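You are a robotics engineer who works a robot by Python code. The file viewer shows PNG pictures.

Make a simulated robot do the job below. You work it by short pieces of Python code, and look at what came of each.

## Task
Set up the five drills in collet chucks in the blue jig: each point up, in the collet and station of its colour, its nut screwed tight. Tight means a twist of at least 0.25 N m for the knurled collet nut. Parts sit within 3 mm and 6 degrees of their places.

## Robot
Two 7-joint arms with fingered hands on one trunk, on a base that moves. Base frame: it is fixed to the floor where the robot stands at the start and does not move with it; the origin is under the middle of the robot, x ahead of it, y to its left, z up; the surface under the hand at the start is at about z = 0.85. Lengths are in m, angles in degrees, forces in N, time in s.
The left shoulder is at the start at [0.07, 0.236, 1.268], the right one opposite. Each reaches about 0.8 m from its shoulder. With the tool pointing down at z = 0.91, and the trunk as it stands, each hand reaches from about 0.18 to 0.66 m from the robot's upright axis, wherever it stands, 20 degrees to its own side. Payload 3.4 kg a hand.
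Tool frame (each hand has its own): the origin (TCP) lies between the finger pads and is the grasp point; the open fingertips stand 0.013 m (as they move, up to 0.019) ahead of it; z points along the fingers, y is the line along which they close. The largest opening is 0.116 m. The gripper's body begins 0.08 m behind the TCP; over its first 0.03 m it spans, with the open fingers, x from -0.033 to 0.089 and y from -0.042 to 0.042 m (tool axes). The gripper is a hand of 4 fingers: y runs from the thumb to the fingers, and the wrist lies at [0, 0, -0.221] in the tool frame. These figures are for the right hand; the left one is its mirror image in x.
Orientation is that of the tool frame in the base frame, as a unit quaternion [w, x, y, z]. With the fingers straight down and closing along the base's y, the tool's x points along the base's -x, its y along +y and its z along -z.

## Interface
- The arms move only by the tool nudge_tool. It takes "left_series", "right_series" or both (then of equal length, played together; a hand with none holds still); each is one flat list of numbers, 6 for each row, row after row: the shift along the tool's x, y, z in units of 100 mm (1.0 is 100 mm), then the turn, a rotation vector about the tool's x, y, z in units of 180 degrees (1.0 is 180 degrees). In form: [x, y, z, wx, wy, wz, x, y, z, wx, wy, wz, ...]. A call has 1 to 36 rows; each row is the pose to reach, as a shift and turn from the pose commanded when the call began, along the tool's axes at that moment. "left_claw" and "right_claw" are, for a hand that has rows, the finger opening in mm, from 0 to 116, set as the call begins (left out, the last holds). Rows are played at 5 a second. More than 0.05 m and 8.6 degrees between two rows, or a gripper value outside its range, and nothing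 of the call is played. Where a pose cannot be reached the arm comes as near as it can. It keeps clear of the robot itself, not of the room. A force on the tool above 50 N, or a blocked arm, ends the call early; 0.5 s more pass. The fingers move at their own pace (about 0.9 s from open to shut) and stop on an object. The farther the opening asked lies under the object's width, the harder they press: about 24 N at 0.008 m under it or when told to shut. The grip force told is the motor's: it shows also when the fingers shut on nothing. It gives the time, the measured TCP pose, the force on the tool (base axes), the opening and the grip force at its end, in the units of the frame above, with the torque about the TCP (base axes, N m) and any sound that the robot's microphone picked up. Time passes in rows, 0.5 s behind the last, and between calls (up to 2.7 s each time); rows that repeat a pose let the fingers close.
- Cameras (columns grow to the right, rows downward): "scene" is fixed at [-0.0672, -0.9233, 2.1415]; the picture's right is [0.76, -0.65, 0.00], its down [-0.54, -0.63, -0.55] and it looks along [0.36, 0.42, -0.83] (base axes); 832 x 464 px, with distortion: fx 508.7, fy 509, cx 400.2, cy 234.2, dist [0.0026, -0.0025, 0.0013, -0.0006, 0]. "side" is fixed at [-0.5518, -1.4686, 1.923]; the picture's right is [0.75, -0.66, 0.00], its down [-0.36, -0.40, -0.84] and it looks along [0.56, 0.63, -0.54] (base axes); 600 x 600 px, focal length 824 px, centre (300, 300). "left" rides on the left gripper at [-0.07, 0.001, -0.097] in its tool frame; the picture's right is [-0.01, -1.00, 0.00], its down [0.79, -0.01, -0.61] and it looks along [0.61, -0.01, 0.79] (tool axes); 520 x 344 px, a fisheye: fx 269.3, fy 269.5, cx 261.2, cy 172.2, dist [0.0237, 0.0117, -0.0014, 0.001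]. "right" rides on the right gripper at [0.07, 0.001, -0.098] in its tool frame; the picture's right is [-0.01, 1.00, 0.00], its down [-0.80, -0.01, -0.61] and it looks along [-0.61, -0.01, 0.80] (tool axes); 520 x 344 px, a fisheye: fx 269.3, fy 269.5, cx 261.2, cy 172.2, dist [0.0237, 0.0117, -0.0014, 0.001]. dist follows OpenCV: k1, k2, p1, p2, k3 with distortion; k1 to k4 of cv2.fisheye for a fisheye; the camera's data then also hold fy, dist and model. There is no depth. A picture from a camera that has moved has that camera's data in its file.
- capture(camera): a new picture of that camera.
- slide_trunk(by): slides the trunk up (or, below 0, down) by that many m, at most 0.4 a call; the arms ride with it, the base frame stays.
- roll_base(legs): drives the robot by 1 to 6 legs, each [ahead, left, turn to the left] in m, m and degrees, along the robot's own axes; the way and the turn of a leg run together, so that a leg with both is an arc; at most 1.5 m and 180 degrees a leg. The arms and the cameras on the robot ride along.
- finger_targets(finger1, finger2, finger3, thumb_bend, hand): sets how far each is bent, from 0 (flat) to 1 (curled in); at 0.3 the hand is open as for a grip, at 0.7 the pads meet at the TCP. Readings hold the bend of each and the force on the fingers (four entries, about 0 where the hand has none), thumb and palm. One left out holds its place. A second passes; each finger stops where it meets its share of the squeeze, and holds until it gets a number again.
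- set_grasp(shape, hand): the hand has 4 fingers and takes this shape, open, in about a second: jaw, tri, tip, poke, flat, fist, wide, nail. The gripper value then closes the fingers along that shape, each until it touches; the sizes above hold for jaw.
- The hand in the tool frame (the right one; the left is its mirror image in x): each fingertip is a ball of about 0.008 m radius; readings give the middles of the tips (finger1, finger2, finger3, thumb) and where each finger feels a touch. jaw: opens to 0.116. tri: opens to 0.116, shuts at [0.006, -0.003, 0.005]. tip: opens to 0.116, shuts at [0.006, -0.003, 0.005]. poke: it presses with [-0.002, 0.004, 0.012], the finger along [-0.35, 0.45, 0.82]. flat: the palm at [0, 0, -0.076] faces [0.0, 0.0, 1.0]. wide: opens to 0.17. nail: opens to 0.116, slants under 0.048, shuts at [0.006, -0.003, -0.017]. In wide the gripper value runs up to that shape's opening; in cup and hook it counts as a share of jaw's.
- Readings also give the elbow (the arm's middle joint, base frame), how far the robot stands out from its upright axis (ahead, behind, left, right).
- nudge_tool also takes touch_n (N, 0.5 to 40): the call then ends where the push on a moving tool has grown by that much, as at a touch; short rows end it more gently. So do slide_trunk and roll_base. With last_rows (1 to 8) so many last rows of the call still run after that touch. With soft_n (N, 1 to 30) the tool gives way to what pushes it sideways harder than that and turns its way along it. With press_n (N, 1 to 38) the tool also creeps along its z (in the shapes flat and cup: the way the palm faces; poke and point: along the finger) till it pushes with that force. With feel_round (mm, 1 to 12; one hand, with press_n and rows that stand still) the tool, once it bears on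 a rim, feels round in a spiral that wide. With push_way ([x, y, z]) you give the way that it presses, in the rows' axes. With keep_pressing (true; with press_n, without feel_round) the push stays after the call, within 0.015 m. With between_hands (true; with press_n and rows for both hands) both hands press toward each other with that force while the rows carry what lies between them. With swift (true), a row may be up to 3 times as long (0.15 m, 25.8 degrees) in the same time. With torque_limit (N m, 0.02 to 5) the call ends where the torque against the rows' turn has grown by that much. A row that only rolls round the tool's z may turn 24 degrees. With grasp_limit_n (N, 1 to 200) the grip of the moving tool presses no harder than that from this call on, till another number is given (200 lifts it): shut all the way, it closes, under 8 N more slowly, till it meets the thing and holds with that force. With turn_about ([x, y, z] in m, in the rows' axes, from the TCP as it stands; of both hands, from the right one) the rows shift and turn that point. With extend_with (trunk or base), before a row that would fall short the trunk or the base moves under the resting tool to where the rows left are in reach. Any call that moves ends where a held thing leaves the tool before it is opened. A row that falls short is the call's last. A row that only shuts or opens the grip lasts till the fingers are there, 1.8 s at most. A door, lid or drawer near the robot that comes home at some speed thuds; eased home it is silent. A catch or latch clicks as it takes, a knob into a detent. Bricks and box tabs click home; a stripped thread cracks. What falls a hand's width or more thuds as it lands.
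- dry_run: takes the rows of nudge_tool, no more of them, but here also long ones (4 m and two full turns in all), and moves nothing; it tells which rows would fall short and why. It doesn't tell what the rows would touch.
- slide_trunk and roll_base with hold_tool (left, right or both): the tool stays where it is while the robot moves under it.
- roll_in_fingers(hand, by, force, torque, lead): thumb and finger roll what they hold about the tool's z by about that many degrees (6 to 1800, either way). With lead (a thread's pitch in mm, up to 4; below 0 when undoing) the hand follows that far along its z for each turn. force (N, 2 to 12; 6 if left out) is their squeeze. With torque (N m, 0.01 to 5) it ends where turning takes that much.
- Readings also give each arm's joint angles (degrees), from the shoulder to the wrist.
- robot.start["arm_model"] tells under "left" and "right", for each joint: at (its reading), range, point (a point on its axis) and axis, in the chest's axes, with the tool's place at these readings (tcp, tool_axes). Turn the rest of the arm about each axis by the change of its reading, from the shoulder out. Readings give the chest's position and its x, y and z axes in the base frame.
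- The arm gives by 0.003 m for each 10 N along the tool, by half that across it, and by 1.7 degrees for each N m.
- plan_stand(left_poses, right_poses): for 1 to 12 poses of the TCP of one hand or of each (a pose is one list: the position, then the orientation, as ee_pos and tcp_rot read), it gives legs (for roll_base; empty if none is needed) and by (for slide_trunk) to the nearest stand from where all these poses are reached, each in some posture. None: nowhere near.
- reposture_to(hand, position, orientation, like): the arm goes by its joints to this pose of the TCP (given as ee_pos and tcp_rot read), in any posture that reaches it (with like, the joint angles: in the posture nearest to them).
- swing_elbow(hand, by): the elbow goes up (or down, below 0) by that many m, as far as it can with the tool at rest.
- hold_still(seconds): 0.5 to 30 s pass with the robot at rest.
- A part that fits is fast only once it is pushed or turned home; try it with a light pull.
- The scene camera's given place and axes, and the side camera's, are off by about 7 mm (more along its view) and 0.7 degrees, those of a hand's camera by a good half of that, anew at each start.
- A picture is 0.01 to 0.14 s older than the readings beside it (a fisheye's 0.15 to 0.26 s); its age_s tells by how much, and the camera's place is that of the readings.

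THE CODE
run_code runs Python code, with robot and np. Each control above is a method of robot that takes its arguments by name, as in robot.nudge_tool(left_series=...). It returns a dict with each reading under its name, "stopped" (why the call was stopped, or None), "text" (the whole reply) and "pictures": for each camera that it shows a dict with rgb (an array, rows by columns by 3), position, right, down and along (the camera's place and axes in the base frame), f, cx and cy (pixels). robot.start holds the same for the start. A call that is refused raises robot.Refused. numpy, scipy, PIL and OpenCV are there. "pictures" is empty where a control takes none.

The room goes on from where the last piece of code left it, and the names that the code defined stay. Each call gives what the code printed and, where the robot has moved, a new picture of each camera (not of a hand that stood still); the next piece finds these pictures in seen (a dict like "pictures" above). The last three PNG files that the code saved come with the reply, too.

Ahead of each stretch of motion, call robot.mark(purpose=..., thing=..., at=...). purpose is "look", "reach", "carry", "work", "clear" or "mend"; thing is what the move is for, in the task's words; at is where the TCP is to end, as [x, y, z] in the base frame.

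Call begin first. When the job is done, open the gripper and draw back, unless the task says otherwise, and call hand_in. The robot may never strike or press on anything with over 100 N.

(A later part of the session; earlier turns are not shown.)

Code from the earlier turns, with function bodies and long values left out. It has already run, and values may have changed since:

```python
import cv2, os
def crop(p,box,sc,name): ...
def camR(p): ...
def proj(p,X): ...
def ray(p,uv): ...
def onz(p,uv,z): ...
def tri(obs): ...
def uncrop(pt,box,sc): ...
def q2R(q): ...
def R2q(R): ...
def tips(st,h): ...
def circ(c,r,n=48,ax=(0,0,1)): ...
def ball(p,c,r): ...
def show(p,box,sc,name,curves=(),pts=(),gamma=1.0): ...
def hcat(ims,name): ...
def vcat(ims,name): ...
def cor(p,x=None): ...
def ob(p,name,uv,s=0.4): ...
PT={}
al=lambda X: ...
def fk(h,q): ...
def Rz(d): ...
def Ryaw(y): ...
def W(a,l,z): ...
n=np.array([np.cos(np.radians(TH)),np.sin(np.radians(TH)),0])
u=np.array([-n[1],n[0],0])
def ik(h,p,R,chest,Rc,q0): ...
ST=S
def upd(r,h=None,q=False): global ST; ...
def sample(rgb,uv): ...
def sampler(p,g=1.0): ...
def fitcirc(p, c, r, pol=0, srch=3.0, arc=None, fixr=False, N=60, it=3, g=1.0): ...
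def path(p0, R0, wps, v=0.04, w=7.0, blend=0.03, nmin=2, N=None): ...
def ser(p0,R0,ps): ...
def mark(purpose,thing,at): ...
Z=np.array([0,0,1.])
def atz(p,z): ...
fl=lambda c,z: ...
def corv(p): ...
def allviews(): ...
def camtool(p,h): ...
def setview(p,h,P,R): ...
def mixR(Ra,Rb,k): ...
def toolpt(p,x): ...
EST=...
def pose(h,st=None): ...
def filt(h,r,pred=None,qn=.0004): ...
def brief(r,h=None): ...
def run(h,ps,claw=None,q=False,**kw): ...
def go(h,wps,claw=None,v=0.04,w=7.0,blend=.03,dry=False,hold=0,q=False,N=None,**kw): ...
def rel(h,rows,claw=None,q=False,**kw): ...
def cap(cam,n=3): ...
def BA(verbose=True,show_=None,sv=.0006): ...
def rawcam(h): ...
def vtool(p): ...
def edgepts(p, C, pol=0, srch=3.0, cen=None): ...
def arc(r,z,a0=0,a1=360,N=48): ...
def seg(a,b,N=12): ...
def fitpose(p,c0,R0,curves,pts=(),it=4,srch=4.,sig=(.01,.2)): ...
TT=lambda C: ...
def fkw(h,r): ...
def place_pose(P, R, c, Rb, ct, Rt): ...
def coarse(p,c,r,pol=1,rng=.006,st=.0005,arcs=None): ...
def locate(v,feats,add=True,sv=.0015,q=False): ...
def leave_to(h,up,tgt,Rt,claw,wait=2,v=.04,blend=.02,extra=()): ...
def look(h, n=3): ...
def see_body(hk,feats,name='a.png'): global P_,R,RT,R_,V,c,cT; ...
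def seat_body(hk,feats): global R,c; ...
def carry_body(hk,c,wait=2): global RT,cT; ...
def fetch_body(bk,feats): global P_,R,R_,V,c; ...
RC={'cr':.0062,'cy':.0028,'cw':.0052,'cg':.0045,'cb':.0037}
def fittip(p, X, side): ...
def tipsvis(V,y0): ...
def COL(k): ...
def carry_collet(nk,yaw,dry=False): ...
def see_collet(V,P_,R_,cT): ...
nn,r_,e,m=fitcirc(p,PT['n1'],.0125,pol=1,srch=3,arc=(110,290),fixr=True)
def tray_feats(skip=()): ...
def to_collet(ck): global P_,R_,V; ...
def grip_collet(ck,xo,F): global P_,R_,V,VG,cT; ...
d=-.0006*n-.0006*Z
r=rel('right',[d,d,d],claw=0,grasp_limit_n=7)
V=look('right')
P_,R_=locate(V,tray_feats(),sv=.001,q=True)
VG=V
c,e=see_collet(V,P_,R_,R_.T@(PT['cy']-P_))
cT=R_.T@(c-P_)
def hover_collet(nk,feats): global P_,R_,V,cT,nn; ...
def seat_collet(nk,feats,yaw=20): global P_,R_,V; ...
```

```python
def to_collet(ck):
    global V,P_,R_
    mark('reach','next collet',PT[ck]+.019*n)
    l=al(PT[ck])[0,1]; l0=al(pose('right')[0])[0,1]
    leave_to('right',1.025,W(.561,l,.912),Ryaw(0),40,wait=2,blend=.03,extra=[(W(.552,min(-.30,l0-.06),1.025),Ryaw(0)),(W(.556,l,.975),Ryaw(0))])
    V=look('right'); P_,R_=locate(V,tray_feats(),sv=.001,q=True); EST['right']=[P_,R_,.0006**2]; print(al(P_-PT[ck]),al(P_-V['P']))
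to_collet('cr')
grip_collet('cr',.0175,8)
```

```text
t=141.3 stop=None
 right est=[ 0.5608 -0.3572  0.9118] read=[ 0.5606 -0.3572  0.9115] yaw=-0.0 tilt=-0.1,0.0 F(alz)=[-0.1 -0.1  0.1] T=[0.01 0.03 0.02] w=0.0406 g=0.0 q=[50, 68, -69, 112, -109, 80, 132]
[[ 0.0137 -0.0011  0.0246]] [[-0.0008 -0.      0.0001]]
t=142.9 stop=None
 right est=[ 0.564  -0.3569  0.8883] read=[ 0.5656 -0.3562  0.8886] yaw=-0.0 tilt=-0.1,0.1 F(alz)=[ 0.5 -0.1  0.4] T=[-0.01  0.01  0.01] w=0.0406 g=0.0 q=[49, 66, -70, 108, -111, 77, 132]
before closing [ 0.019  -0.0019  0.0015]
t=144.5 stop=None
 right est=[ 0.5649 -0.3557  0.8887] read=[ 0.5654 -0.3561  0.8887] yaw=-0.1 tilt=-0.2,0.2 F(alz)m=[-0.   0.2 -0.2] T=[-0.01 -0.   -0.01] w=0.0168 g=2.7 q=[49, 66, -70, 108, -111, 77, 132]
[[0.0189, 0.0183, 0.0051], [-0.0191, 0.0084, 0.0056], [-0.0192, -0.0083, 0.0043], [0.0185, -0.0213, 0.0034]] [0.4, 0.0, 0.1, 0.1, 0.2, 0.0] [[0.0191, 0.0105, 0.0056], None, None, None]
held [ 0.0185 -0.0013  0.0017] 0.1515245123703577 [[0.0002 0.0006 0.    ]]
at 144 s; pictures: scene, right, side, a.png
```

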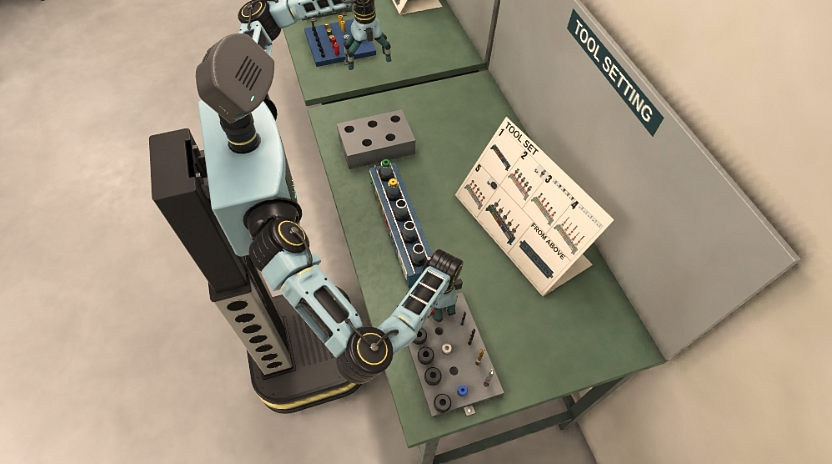

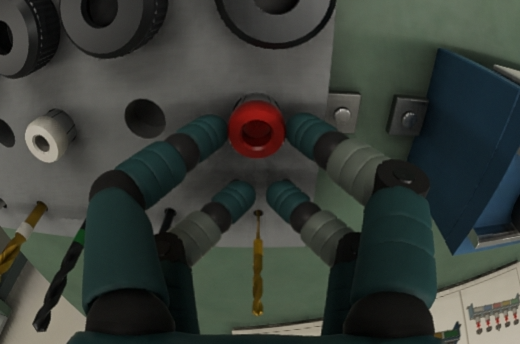

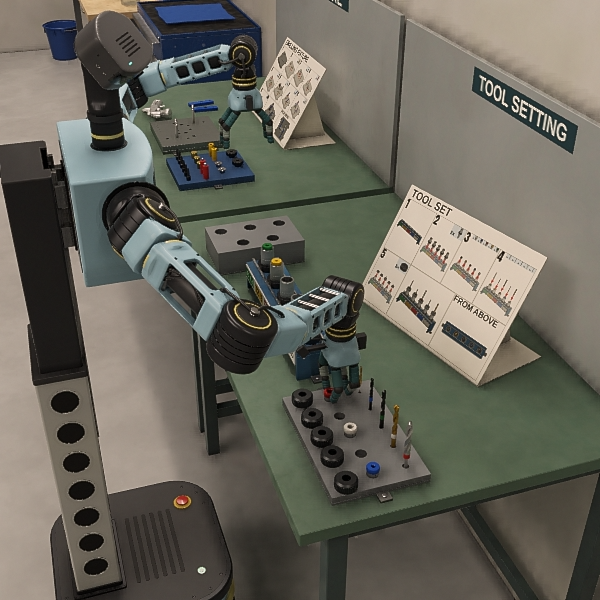

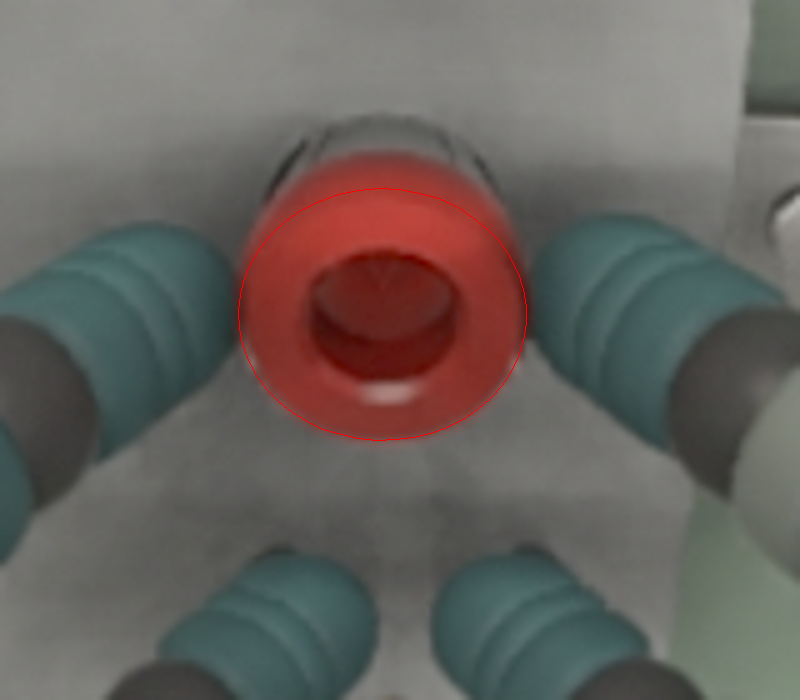

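```python
def carry_collet(nk,yaw,wait=4):
    p0,R0=pose('right'); Rt=Ryaw(yaw); tg=PT[nk]+Z*.045-Rt@cT; a0,l0,_=al(p0)[0]
    wps=[(p0+Z*.045,R0),(W(.555,max(l0+.03,-.37),1.04),R0),(tg+Z*.012-.04*u,Rt),(tg,Rt)]
    mark('carry','collet to the station of its colour',tg-Z*.035)
    run('right',[(p0,R0)]*wait+path(p0,R0,wps,blend=.025))
    print(ST['right_fingertips'],ST['right_finger forces'])
carry_collet('n3',20)
hover_collet('n3',[('n4',.0125),('n5',.0125)])
```

```text
(estimate reset, off by [-1.5  2.5 -3.7] )
t=149.1 stop=None
 right est=[ 0.5658 -0.0499  1.0213] read=[ 0.5658 -0.0499  1.0213] yaw=20.2 tilt=-0.0,-0.4 F(alz)=[-0.6  0.7  0. ] T=[ 0.04 -0.01  0.03] w=0.0163 g=7.3 q=[74, 16, -78, 98, -105, 100, 149]
[[0.0192, 0.0158, 0.0037], [-0.0185, 0.006, 0.0039], [-0.0192, -0.0061, 0.0039], [0.0179, -0.0194, 0.0037]] [6.7, 0.0, 0.1, 0.0, 6.7, 0.0]
  n4 [-0.8  0.4  0. ] 0.0126 0.1 60 True
  n5 [-0.9  0.8  0. ] 0.0126 0.1 60 True
held [ 0.0198 -0.0018  0.0017] 0.10037812127488682
nose [[-0.0003  0.0001  0.    ]] 0.1090966740882497 27 collet-nose [[-0.0031 -0.0005  0.0424]]
at 149 s; pictures: scene, right, side, b.png
```

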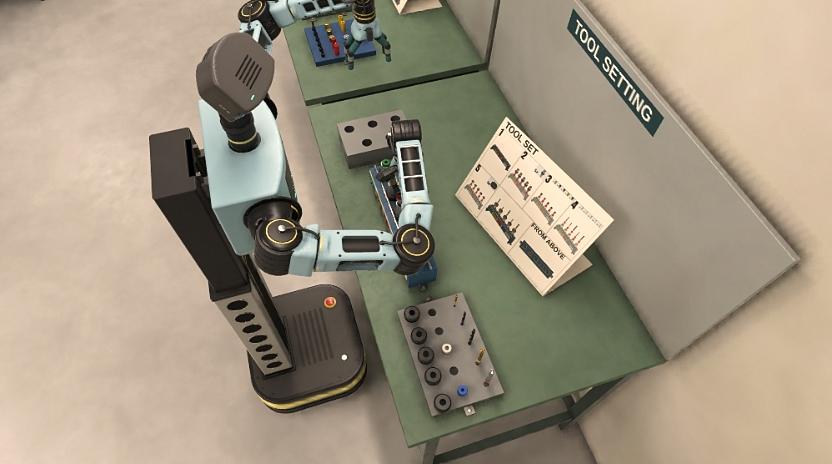

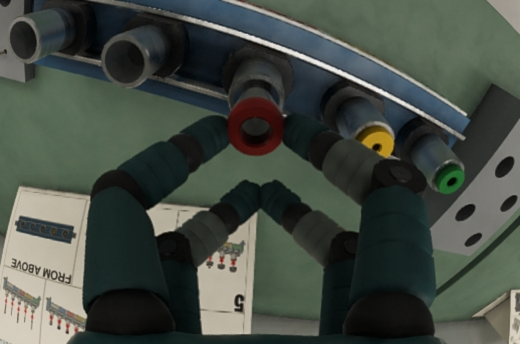

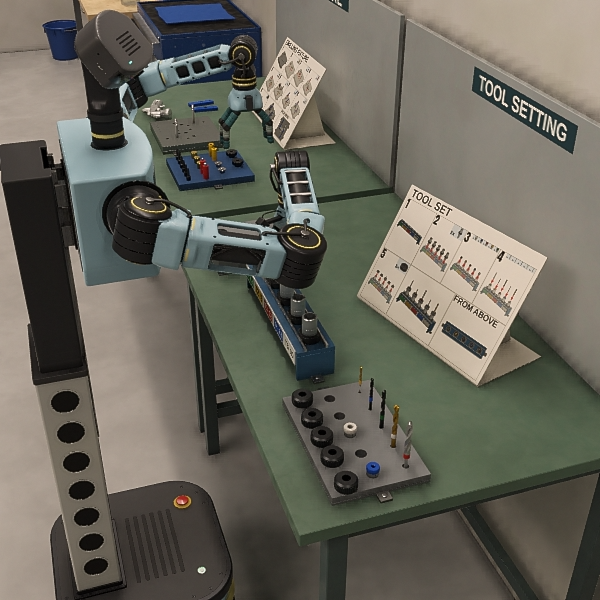

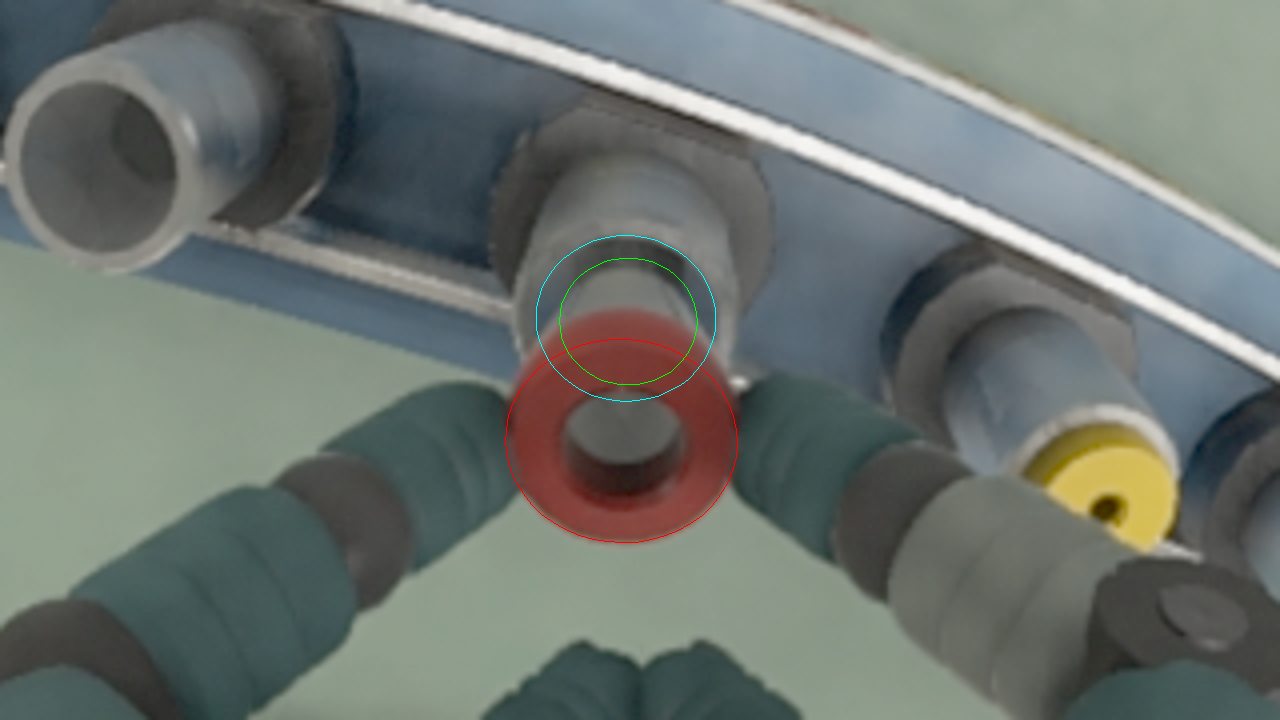

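```python
VH=V
def outline(V,ch):
    rgb=V['rgb'].astype(float); s=rgb.sum(2)+1; m=ch(rgb)/s
    sub=cv2.resize(m[85:175,215:305],None,fx=8,fy=8,interpolation=cv2.INTER_CUBIC); th=(np.percentile(sub,85)*.5)
    b=(sub>th).astype(np.uint8); cs,_=cv2.findContours(b,cv2.RETR_EXTERNAL,cv2.CHAIN_APPROX_NONE); c=max(cs,key=len)[:,0]/8.
    return c[:,0].min()+215,c[:,0].max()+215,c[:,1].min()+85,c[:,1].max()+85,np.ptp(c[:,0]),np.ptp(c[:,1])
red=lambda r:r[...,0]-r[...,1]
print(outline(VG,red)); print(outline(VH,red))
seat_collet('n3',[('n4',.0125)])
print(outline(V,red))
```

```text
(np.float64(227.375), np.float64(286.0), np.float64(101.125), np.float64(157.875), np.float64(58.625), np.float64(56.75))
(np.float64(226.5), np.float64(284.625), np.float64(97.75), np.float64(155.125), np.float64(58.125), np.float64(57.375))
t=152.1 stop=stopped in row 11 (right hand): the force on the tool changed by as much as was asked; the commanded pose now lies on the row's line, as far along as the tool got
 right est=[ 0.5724 -0.0515  0.9883] read=[ 0.5724 -0.0515  0.9883] yaw=20.0 tilt=0.0,-0.0 F(alz)=[-0.6  0.8  0.7] T=[ 0.02  0.04 -0.02] w=0.0163 g=8.0 q=[71, 16, -80, 95, -108, 96, 147]
 extra: {'stopped in row 11 (right hand)': "the force on the tool changed by as much as was asked; the commanded pose now lies on the row's line, as far along as the tool got"}
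[[0.0192, 0.0158, 0.0037], [-0.0185, 0.006, 0.0039], [-0.0192, -0.0061, 0.0039], [0.0179, -0.0194, 0.0037]] [7.4, 0.0, 0.0, 0.1, 6.0, 0.1] [[0.0199, 0.0107, 0.0041], None, None, [0.0196, -0.0142, 0.0032]]
  n4 [-0.4 -0.1  0. ] 0.0127 0.1 60 True
held [ 0.0206 -0.0015  0.0017] [[0.0022 0.     0.0089]]
(np.float64(226.125), np.float64(285.25), np.float64(96.375), np.float64(153.5), np.float64(59.125), np.float64(57.125))
at 152 s; pictures: scene, right, side, a.png
```

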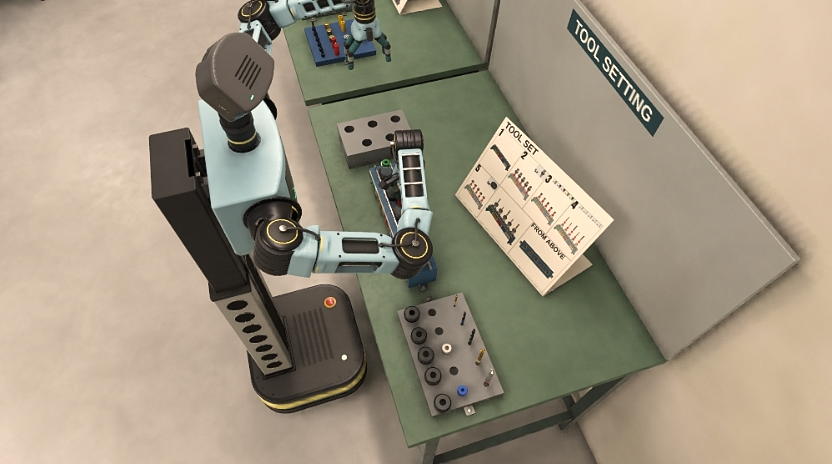

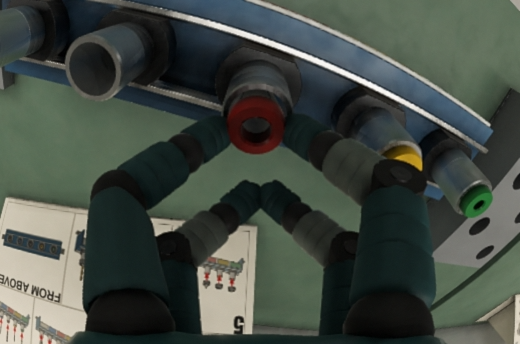

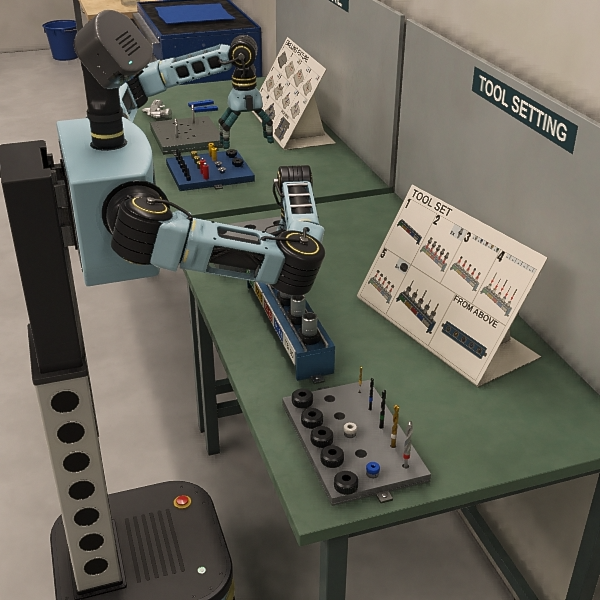

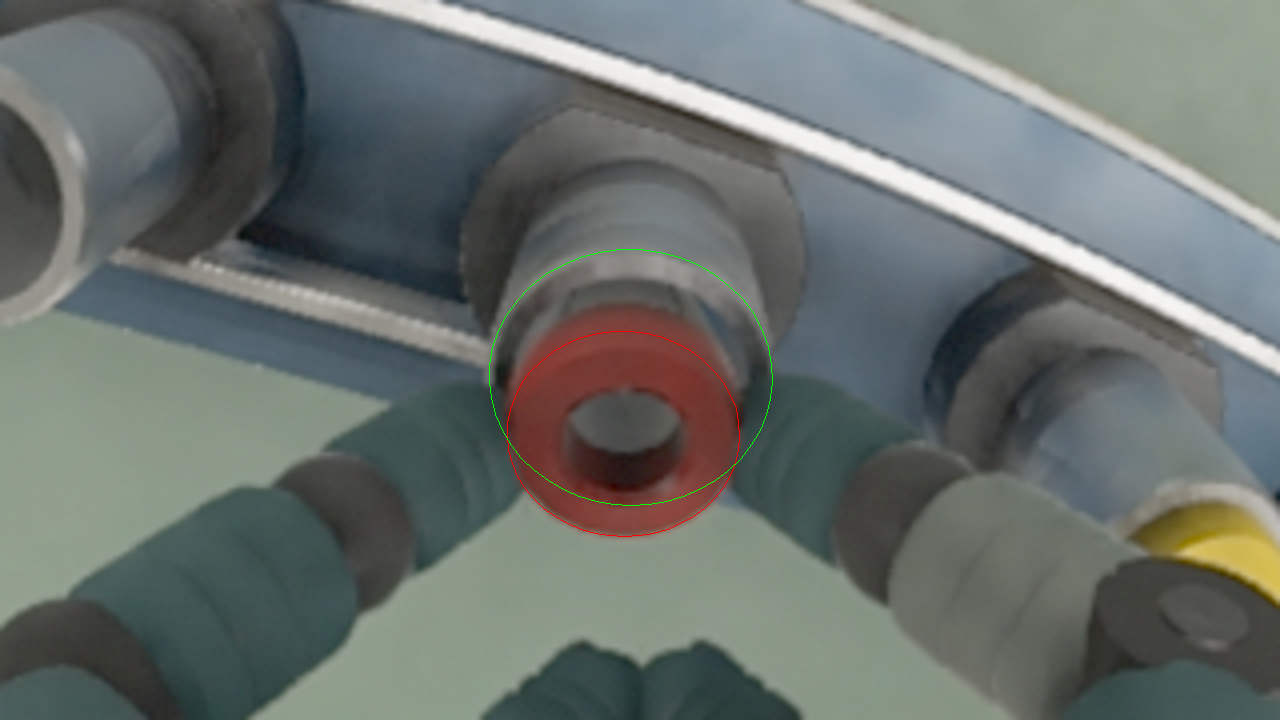

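```python
to_collet('cb')
grip_collet('cb',.0162,8)
carry_collet('n4',20)
hover_collet('n4',[('n5',.0125)])
```

```text
t=158.3 stop=None
 right est=[ 0.5612 -0.5821  0.9117] read=[ 0.5614 -0.5831  0.9114] yaw=-0.0 tilt=-0.1,0.0 F(alz)=[-0.3 -0.3 -0.5] T=[ 0.01 -0.01  0.  ] w=0.0408 g=0.0 q=[50, 82, -70, 84, -93, 70, 92]
[[ 0.0147 -0.0017  0.023 ]] [[-0.0006 -0.0008 -0.0017]]
t=159.7 stop=None
 right est=[ 0.5614 -0.5811  0.8882] read=[ 0.561  -0.5809  0.888 ] yaw=-0.0 tilt=-0.1,0.0 F(alz)=[0.3 0.3 0.2] T=[ 0.03 -0.01  0.02] w=0.0408 g=0.0 q=[49, 80, -71, 82, -94, 68, 91]
before closing [0.0159 0.     0.0025]
t=161.3 stop=None
 right est=[ 0.5612 -0.5812  0.8892] read=[ 0.5612 -0.5809  0.888 ] yaw=0.1 tilt=-0.1,0.1 F(alz)m=[-0.1 -0.1 -0. ] T=[0.01 0.03 0.01] w=0.0161 g=2.3 q=[49, 80, -71, 82, -94, 68, 91]
[[0.0192, 0.0193, 0.0058], [-0.0191, 0.0087, 0.0047], [-0.019, -0.0077, 0.0055], [0.0178, -0.02, 0.0041]] [0.1, 0.0, 0.0, 0.1, 0.1, 0.0] None
held [0.0154 0.     0.0006] 0.2775777991113218 [[ 0.     -0.0002  0.    ]]
 (estimate reset, off by [3.  2.3 2.7] )
t=166.3 stop=None
 right est=[ 0.5673 -0.1292  1.0266] read=[ 0.5673 -0.1292  1.0266] yaw=19.4 tilt=0.1,-0.0 F(alz)=[-0.5  0.1 -0.2] T=[0.   0.   0.04] w=0.0134 g=8.5 q=[72, 31, -74, 108, -103, 101, 144]
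[[0.0193, 0.0161, 0.0044], [-0.0193, 0.0061, 0.0041], [-0.0184, -0.0062, 0.0045], [0.0188, -0.0176, 0.0045]] [6.0, 0.0, 0.1, 0.0, 6.0, 0.1]
  n5 [-1.  -0.8  0. ] 0.0127 0.09 60 True
held [ 0.0147 -0.0005  0.0006] 0.10125530524675239
nose [[-0.0001  0.0005  0.    ]] 0.10204679655807312 27 collet-nose [[0.0024 0.0025 0.0481]]
at 166 s; pictures: scene, right, side, a.png, b.png
```

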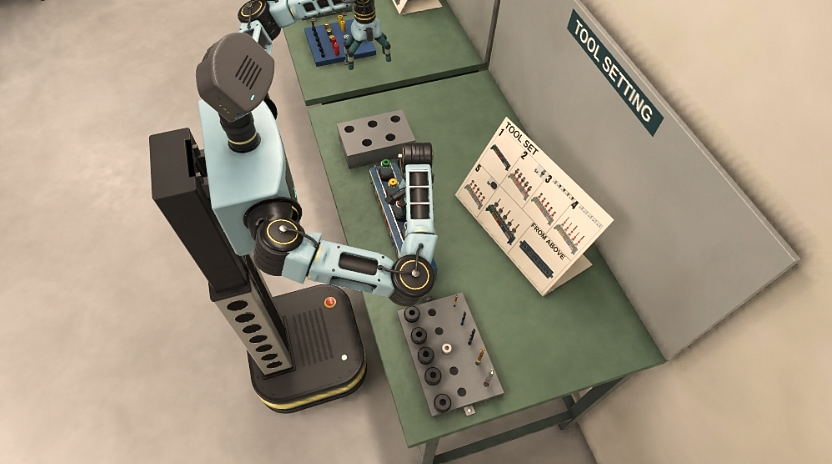

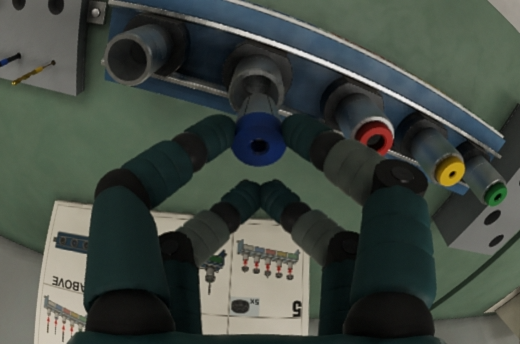

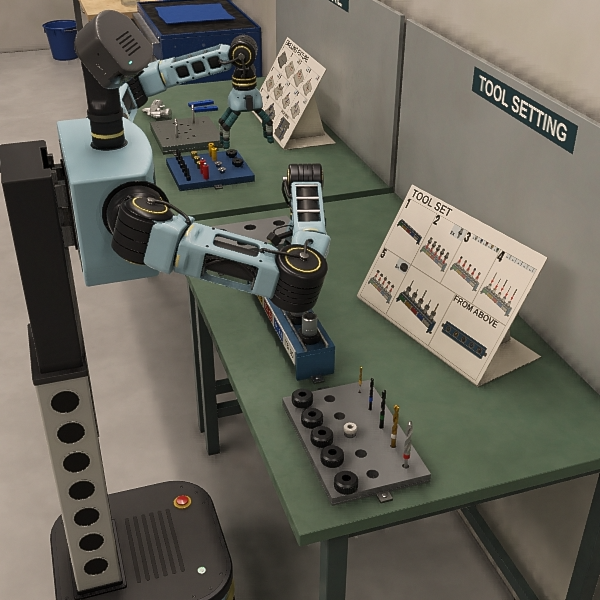

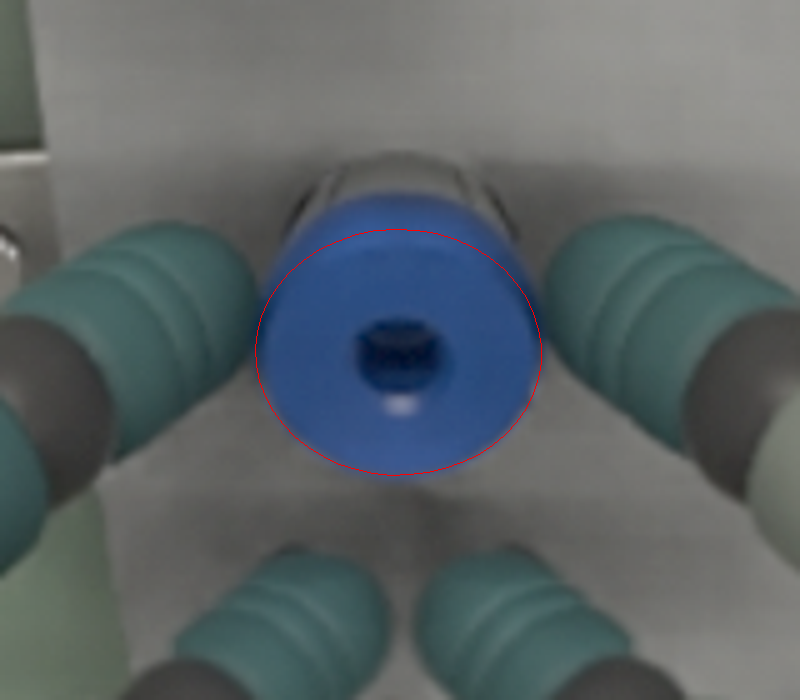

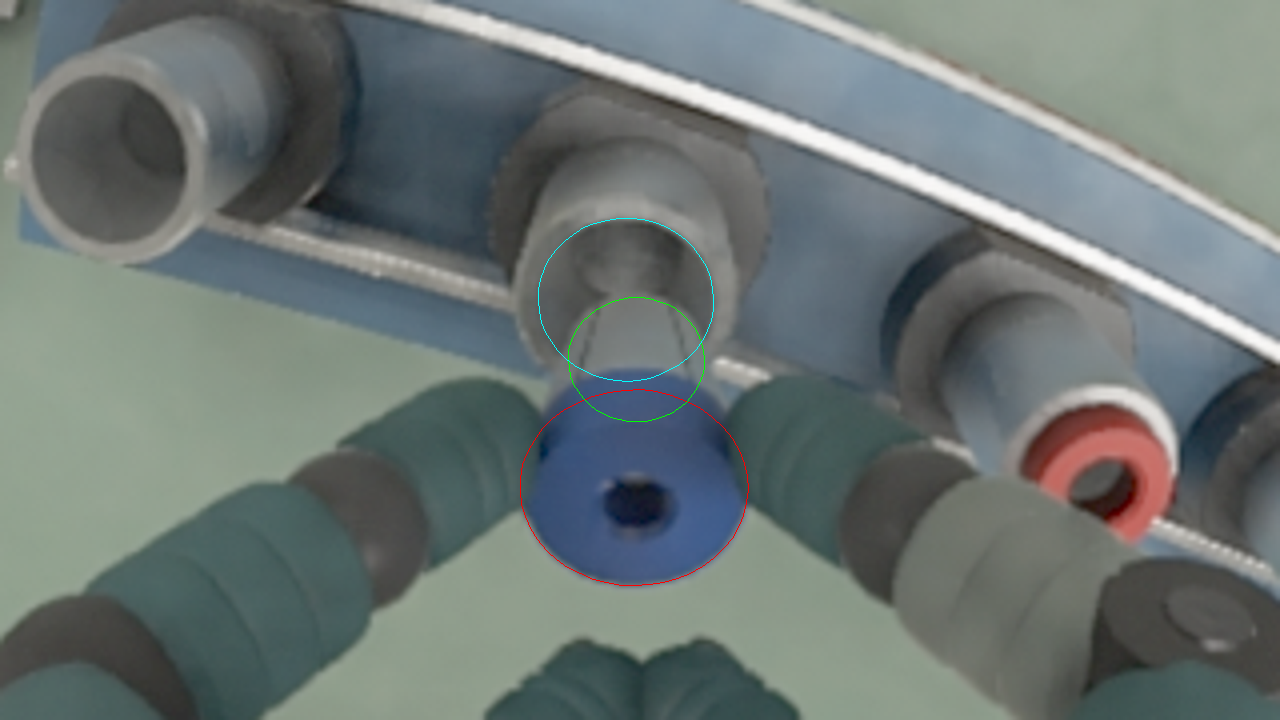

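```python
seat_collet('n4',[('n5',.0125)])
```

```text
t=169.4 stop=stopped in row 12 (right hand): the force on the tool changed by as much as was asked; the commanded pose now lies on the row's line, as far along as the tool got
 right est=[ 0.5643 -0.1325  0.9879] read=[ 0.5643 -0.1325  0.9879] yaw=20.1 tilt=0.4,-0.0 F(alz)=[-0.8 -0.9  0.3] T=[-0.02  0.01  0.02] w=0.0135 g=8.2 q=[68, 32, -77, 108, -107, 97, 143]
 extra: {'stopped in row 12 (right hand)': "the force on the tool changed by as much as was asked; the commanded pose now lies on the row's line, as far along as the tool got"}
[[0.0193, 0.0161, 0.0044], [-0.0193, 0.0061, 0.0041], [-0.0184, -0.0062, 0.0045], [0.0188, -0.0176, 0.0045]] [7.3, 0.0, 0.1, 0.0, 7.1, 0.1] [[0.0179, 0.0114, 0.0054], None, None, [0.0177, -0.0136, 0.0049]]
  n5 [ 0.5 -0.3  0. ] 0.0128 0.1 60 True
held [ 0.0144 -0.0006  0.0006] [[-0.0001  0.0003  0.0096]]
at 169 s; pictures: scene, right, side, a.png
```

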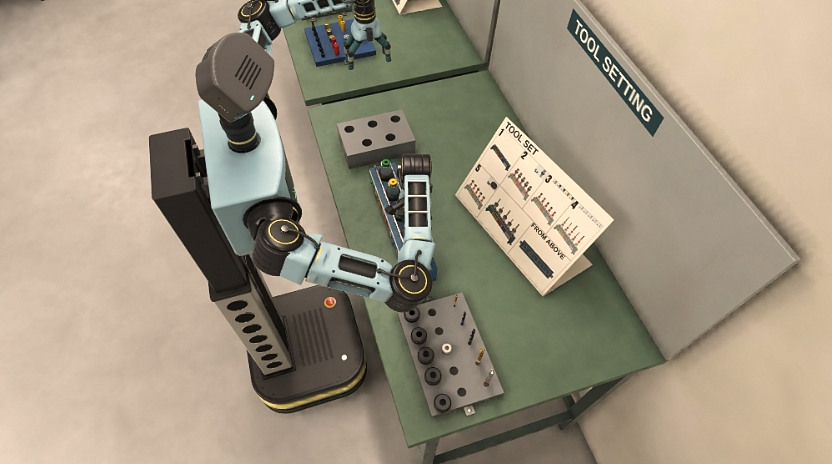

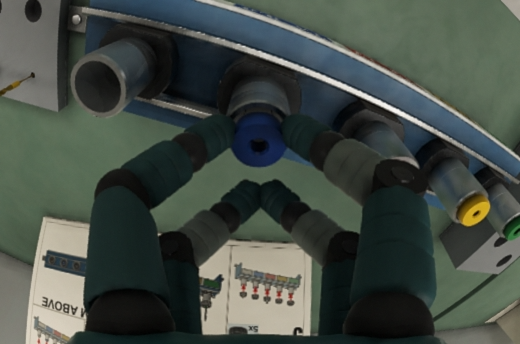

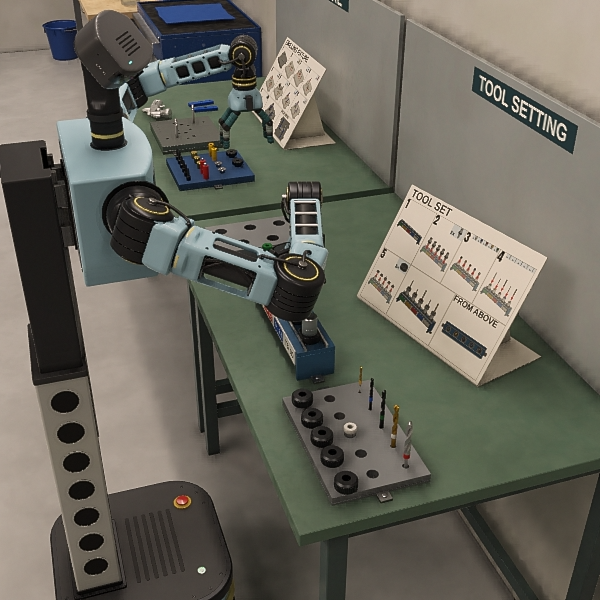

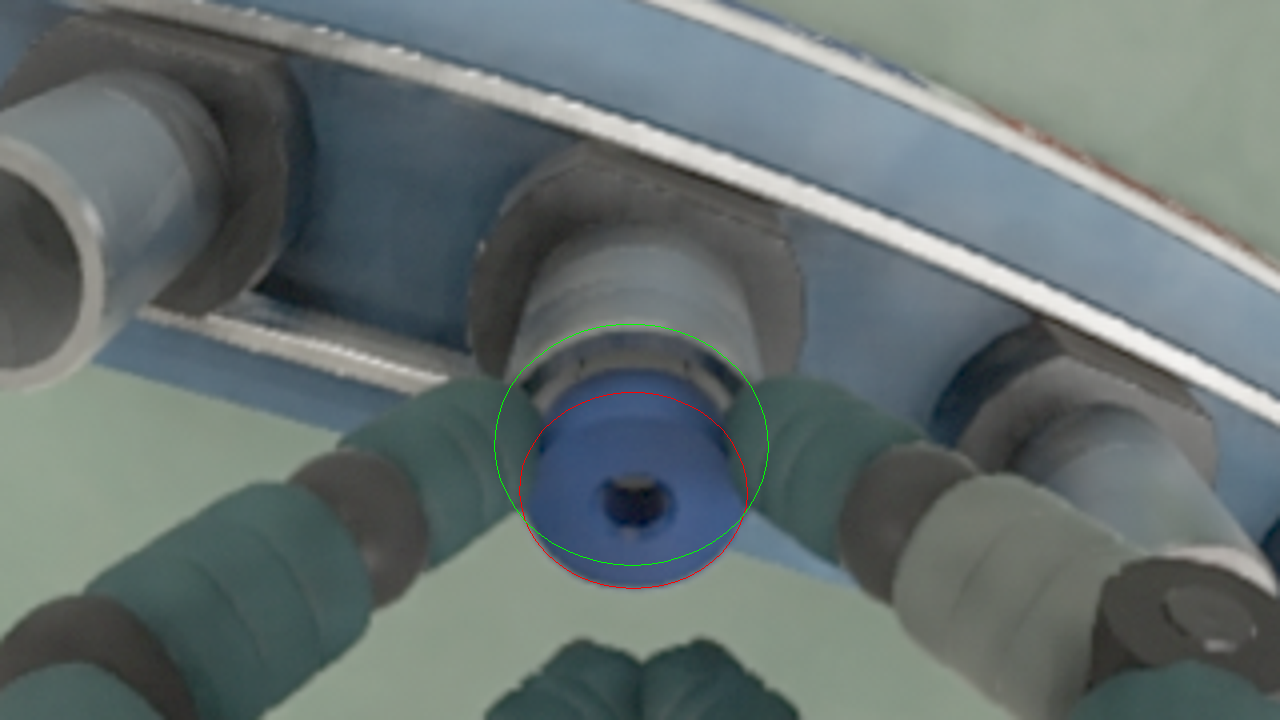

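```python
to_collet('cw')
grip_collet('cw',.0172,8)
carry_collet('n5',20)
PT['k4']=PT['n4']+Z*.0065; PT['k3']=PT['n3']+Z*.0065; PT['k2']=PT['n2']+Z*.0065; PT['k1']=PT['n1']+Z*.0065
hover_collet('n5',[('k4',RC['cb']),('k3',RC['cr']),('nut1',.0081)])
hcat([show(VG,(215,85,305,175),7,None,gamma=.7),show(V,(215,85,305,175),7,None,gamma=.6)],'a.png')
```

```text
t=174.1 stop=None
 right est=[ 0.5618 -0.47    0.9105] read=[ 0.5628 -0.4706  0.9088] yaw=0.1 tilt=-0.2,0.0 F(alz)=[ 0.2 -0.5  0.4] T=[-0.01 -0.02 -0.01] w=0.0402 g=0.1 q=[50, 79, -70, 102, -102, 72, 113]
[[ 0.0173 -0.0016  0.0247]] [[0.0005 0.     0.0019]]
t=175.5 stop=None
 right est=[ 0.5637 -0.4694  0.8872] read=[ 0.5653 -0.4691  0.8853] yaw=0.1 tilt=-0.0,0.1 F(alz)=[ 0.3 -0.3  0.5] T=[0.01 0.01 0.01] w=0.0402 g=0.0 q=[48, 76, -71, 99, -103, 70, 113]
before closing [ 0.0194 -0.0006 -0.0002]
t=177.1 stop=None
 right est=[ 0.5651 -0.4688  0.8863] read=[ 0.5652 -0.4688  0.8848] yaw=0.3 tilt=-0.0,0.2 F(alz)m=[ 0.1 -0.1 -0. ] T=[ 0.01  0.03 -0.03] w=0.0161 g=3.7 q=[48, 76, -71, 99, -103, 70, 113]
[[0.0195, 0.02, 0.005], [-0.019, 0.0058, 0.0045], [-0.0187, -0.0085, 0.0052], [0.0191, -0.0207, 0.0044]] [0.1, 0.1, 0.0, 0.0, 0.1, 0.0] None
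held [ 0.0184 -0.0005 -0.0013] 0.09980798696692778 [[0.0006 0.0006 0.    ]]
t=181.9 stop=None
 right est=[ 0.569  -0.2094  1.0217] read=[ 0.5701 -0.2096  1.0215] yaw=19.9 tilt=-0.1,-0.1 F(alz)=[-0.3  1.2 -0.9] T=[ 0.01 -0.07  0.  ] w=0.0132 g=7.3 q=[68, 46, -70, 115, -103, 100, 136]
[[0.0194, 0.0169, 0.0038], [-0.0192, 0.0041, 0.0057], [-0.0187, -0.0079, 0.0053], [0.0183, -0.0181, 0.0038]] [6.6, 0.0, 0.1, 0.0, 6.6, 0.0]
  k4 [ 0.2 -0.7  0. ] 0.0035 0.13 53 True
  k3 [0.7 0.6 0. ] 0.0061 0.11 59 True
  nut1 [ 6.  -5.5  0. ] 0.0081 nan 0 False
held [ 0.0196 -0.0008 -0.0013] 0.09761896382552149
nose [[ 0.0007 -0.0005  0.    ]] 0.1021100274008662 25 collet-nose [[-0.0004 -0.0012  0.0454]]
at 182 s; pictures: scene, right, side, b.png, a.png
```

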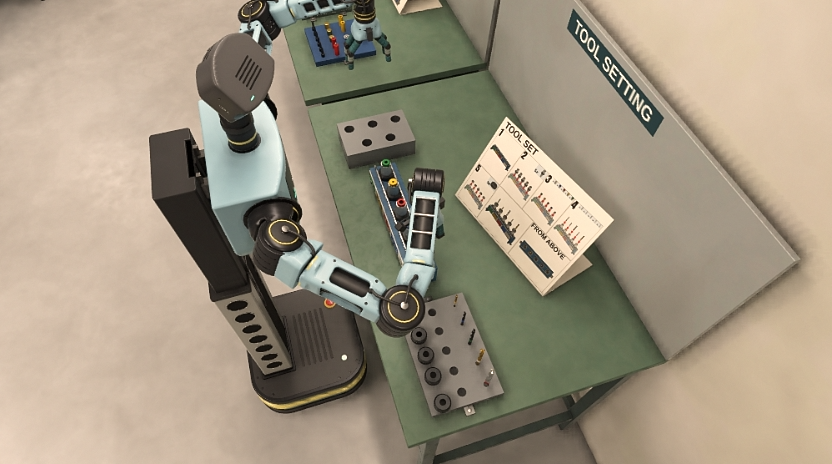

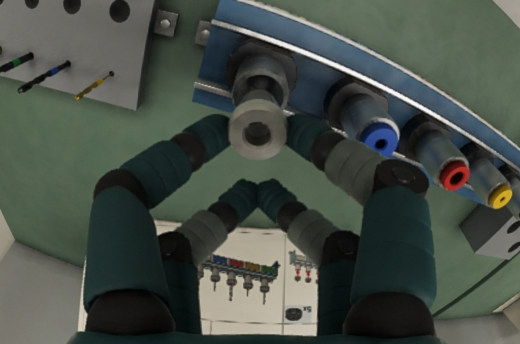

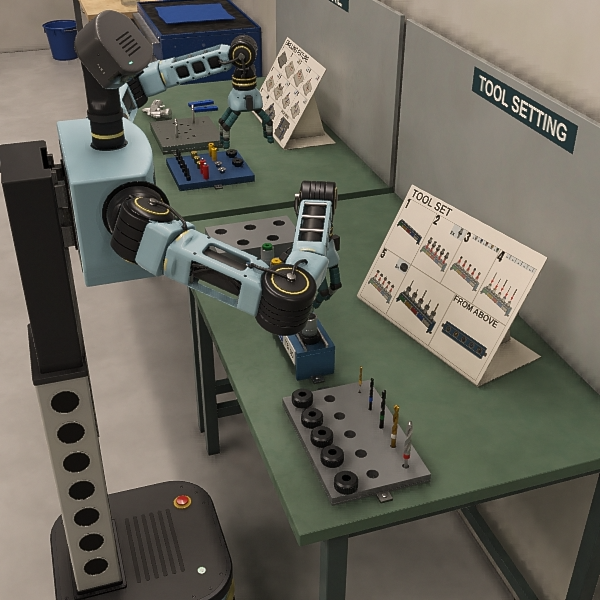

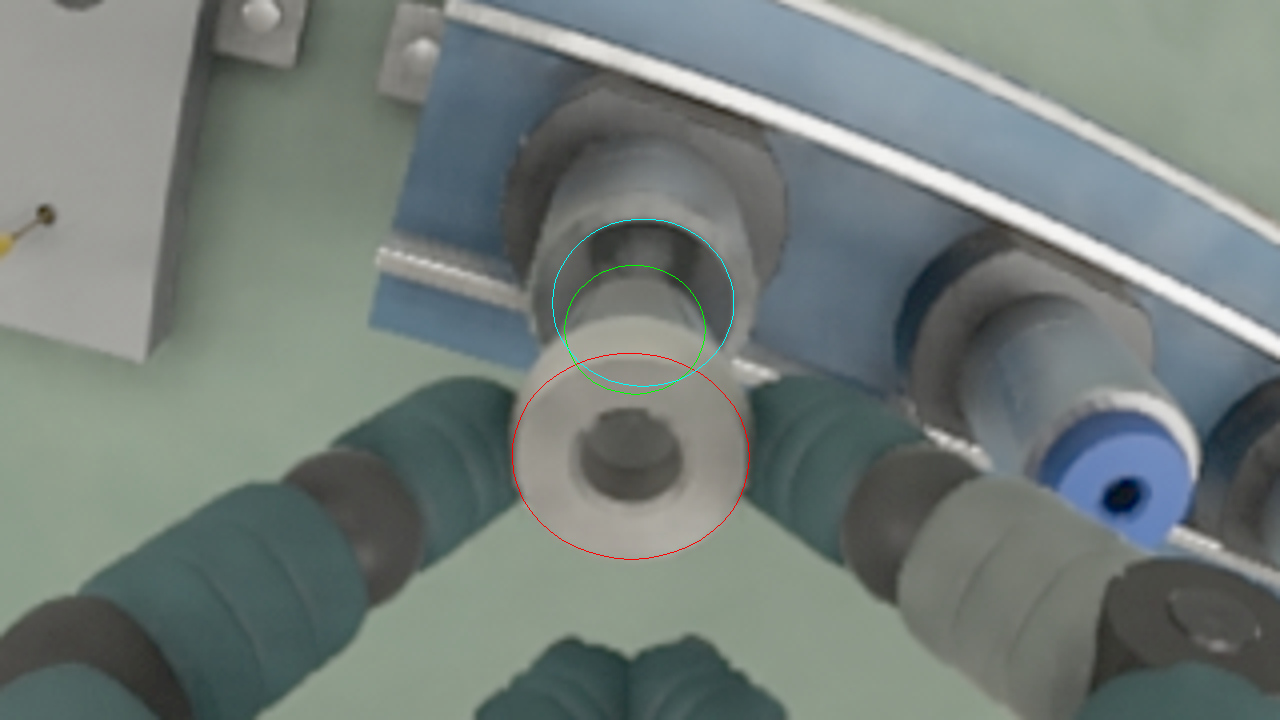

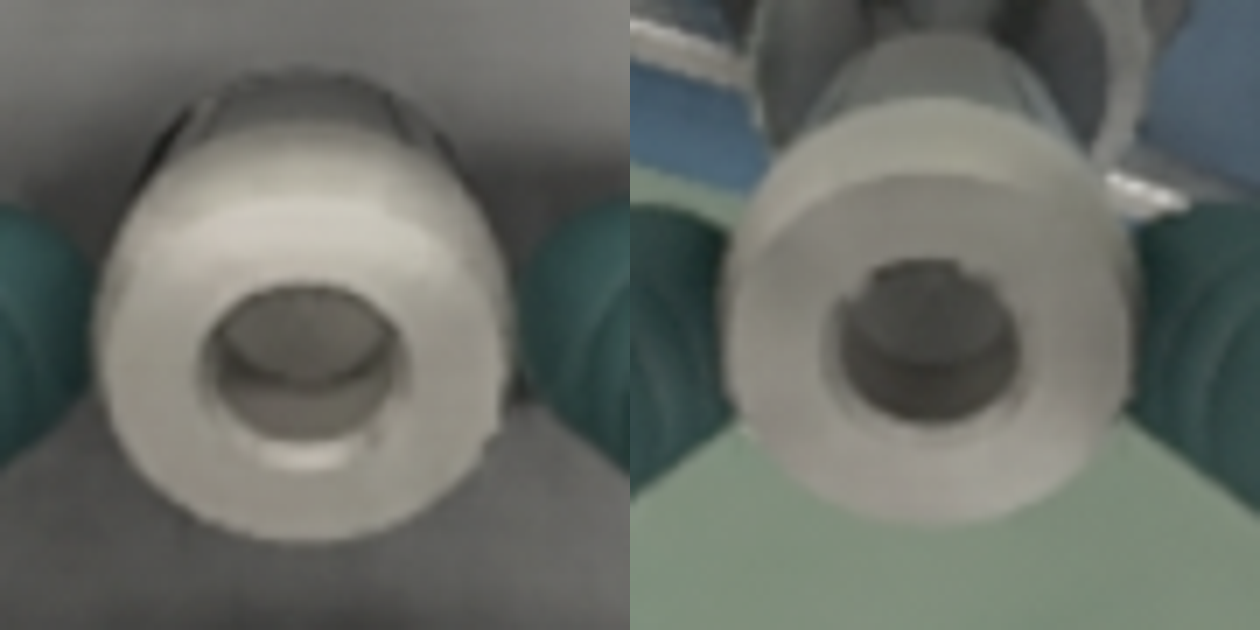

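```python
seat_collet('n5',[('k4',RC['cb']),('k3',RC['cr'])])
for k in ['dty','dtb','dtg','dtw','dtr']: print(k,al(PT[k]))
p=corv(VG); 
show(p,(0,150,520,344),2.7,'b.png',gamma=.7)
```

```text
t=184.6 stop=stopped in row 11 (right hand): the force on the tool changed by as much as was asked; the commanded pose now lies on the row's line, as far along as the tool got
 right est=[ 0.5689 -0.2088  0.9882] read=[ 0.5689 -0.2088  0.9882] yaw=19.7 tilt=0.3,-0.1 F(alz)=[-0.1 -0.4  0.9] T=[-0.02  0.01  0.03] w=0.0132 g=8.1 q=[65, 45, -72, 114, -106, 96, 135]
 extra: {'stopped in row 11 (right hand)': "the force on the tool changed by as much as was asked; the commanded pose now lies on the row's line, as far along as the tool got"}
[[0.0194, 0.0169, 0.0038], [-0.0192, 0.0041, 0.0057], [-0.0187, -0.0079, 0.0053], [0.0183, -0.0181, 0.0038]] [6.9, 0.0, 0.0, 0.1, 7.1, 0.0] [[0.0201, 0.0107, 0.0042], None, None, [0.0195, -0.013, 0.0033]]
  k4 [-5.8  5.9  0. ] 0.0041 0.19 21 False
  k3 [0.3 2.  0. ] 0.006 0.19 60 True
held [ 0.0196 -0.0007 -0.0013] [[-0.0005  0.      0.012 ]]
dty [[ 0.6111 -0.3575  0.9341]]
dtb [[ 0.6109 -0.4134  0.9454]]
dtg [[ 0.6112 -0.469   0.958 ]]
dtw [[ 0.6104 -0.5251  0.9651]]
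dtr [[ 0.6104 -0.5809  0.9724]]
at 185 s; pictures: scene, right, side, a.png, b.png
```

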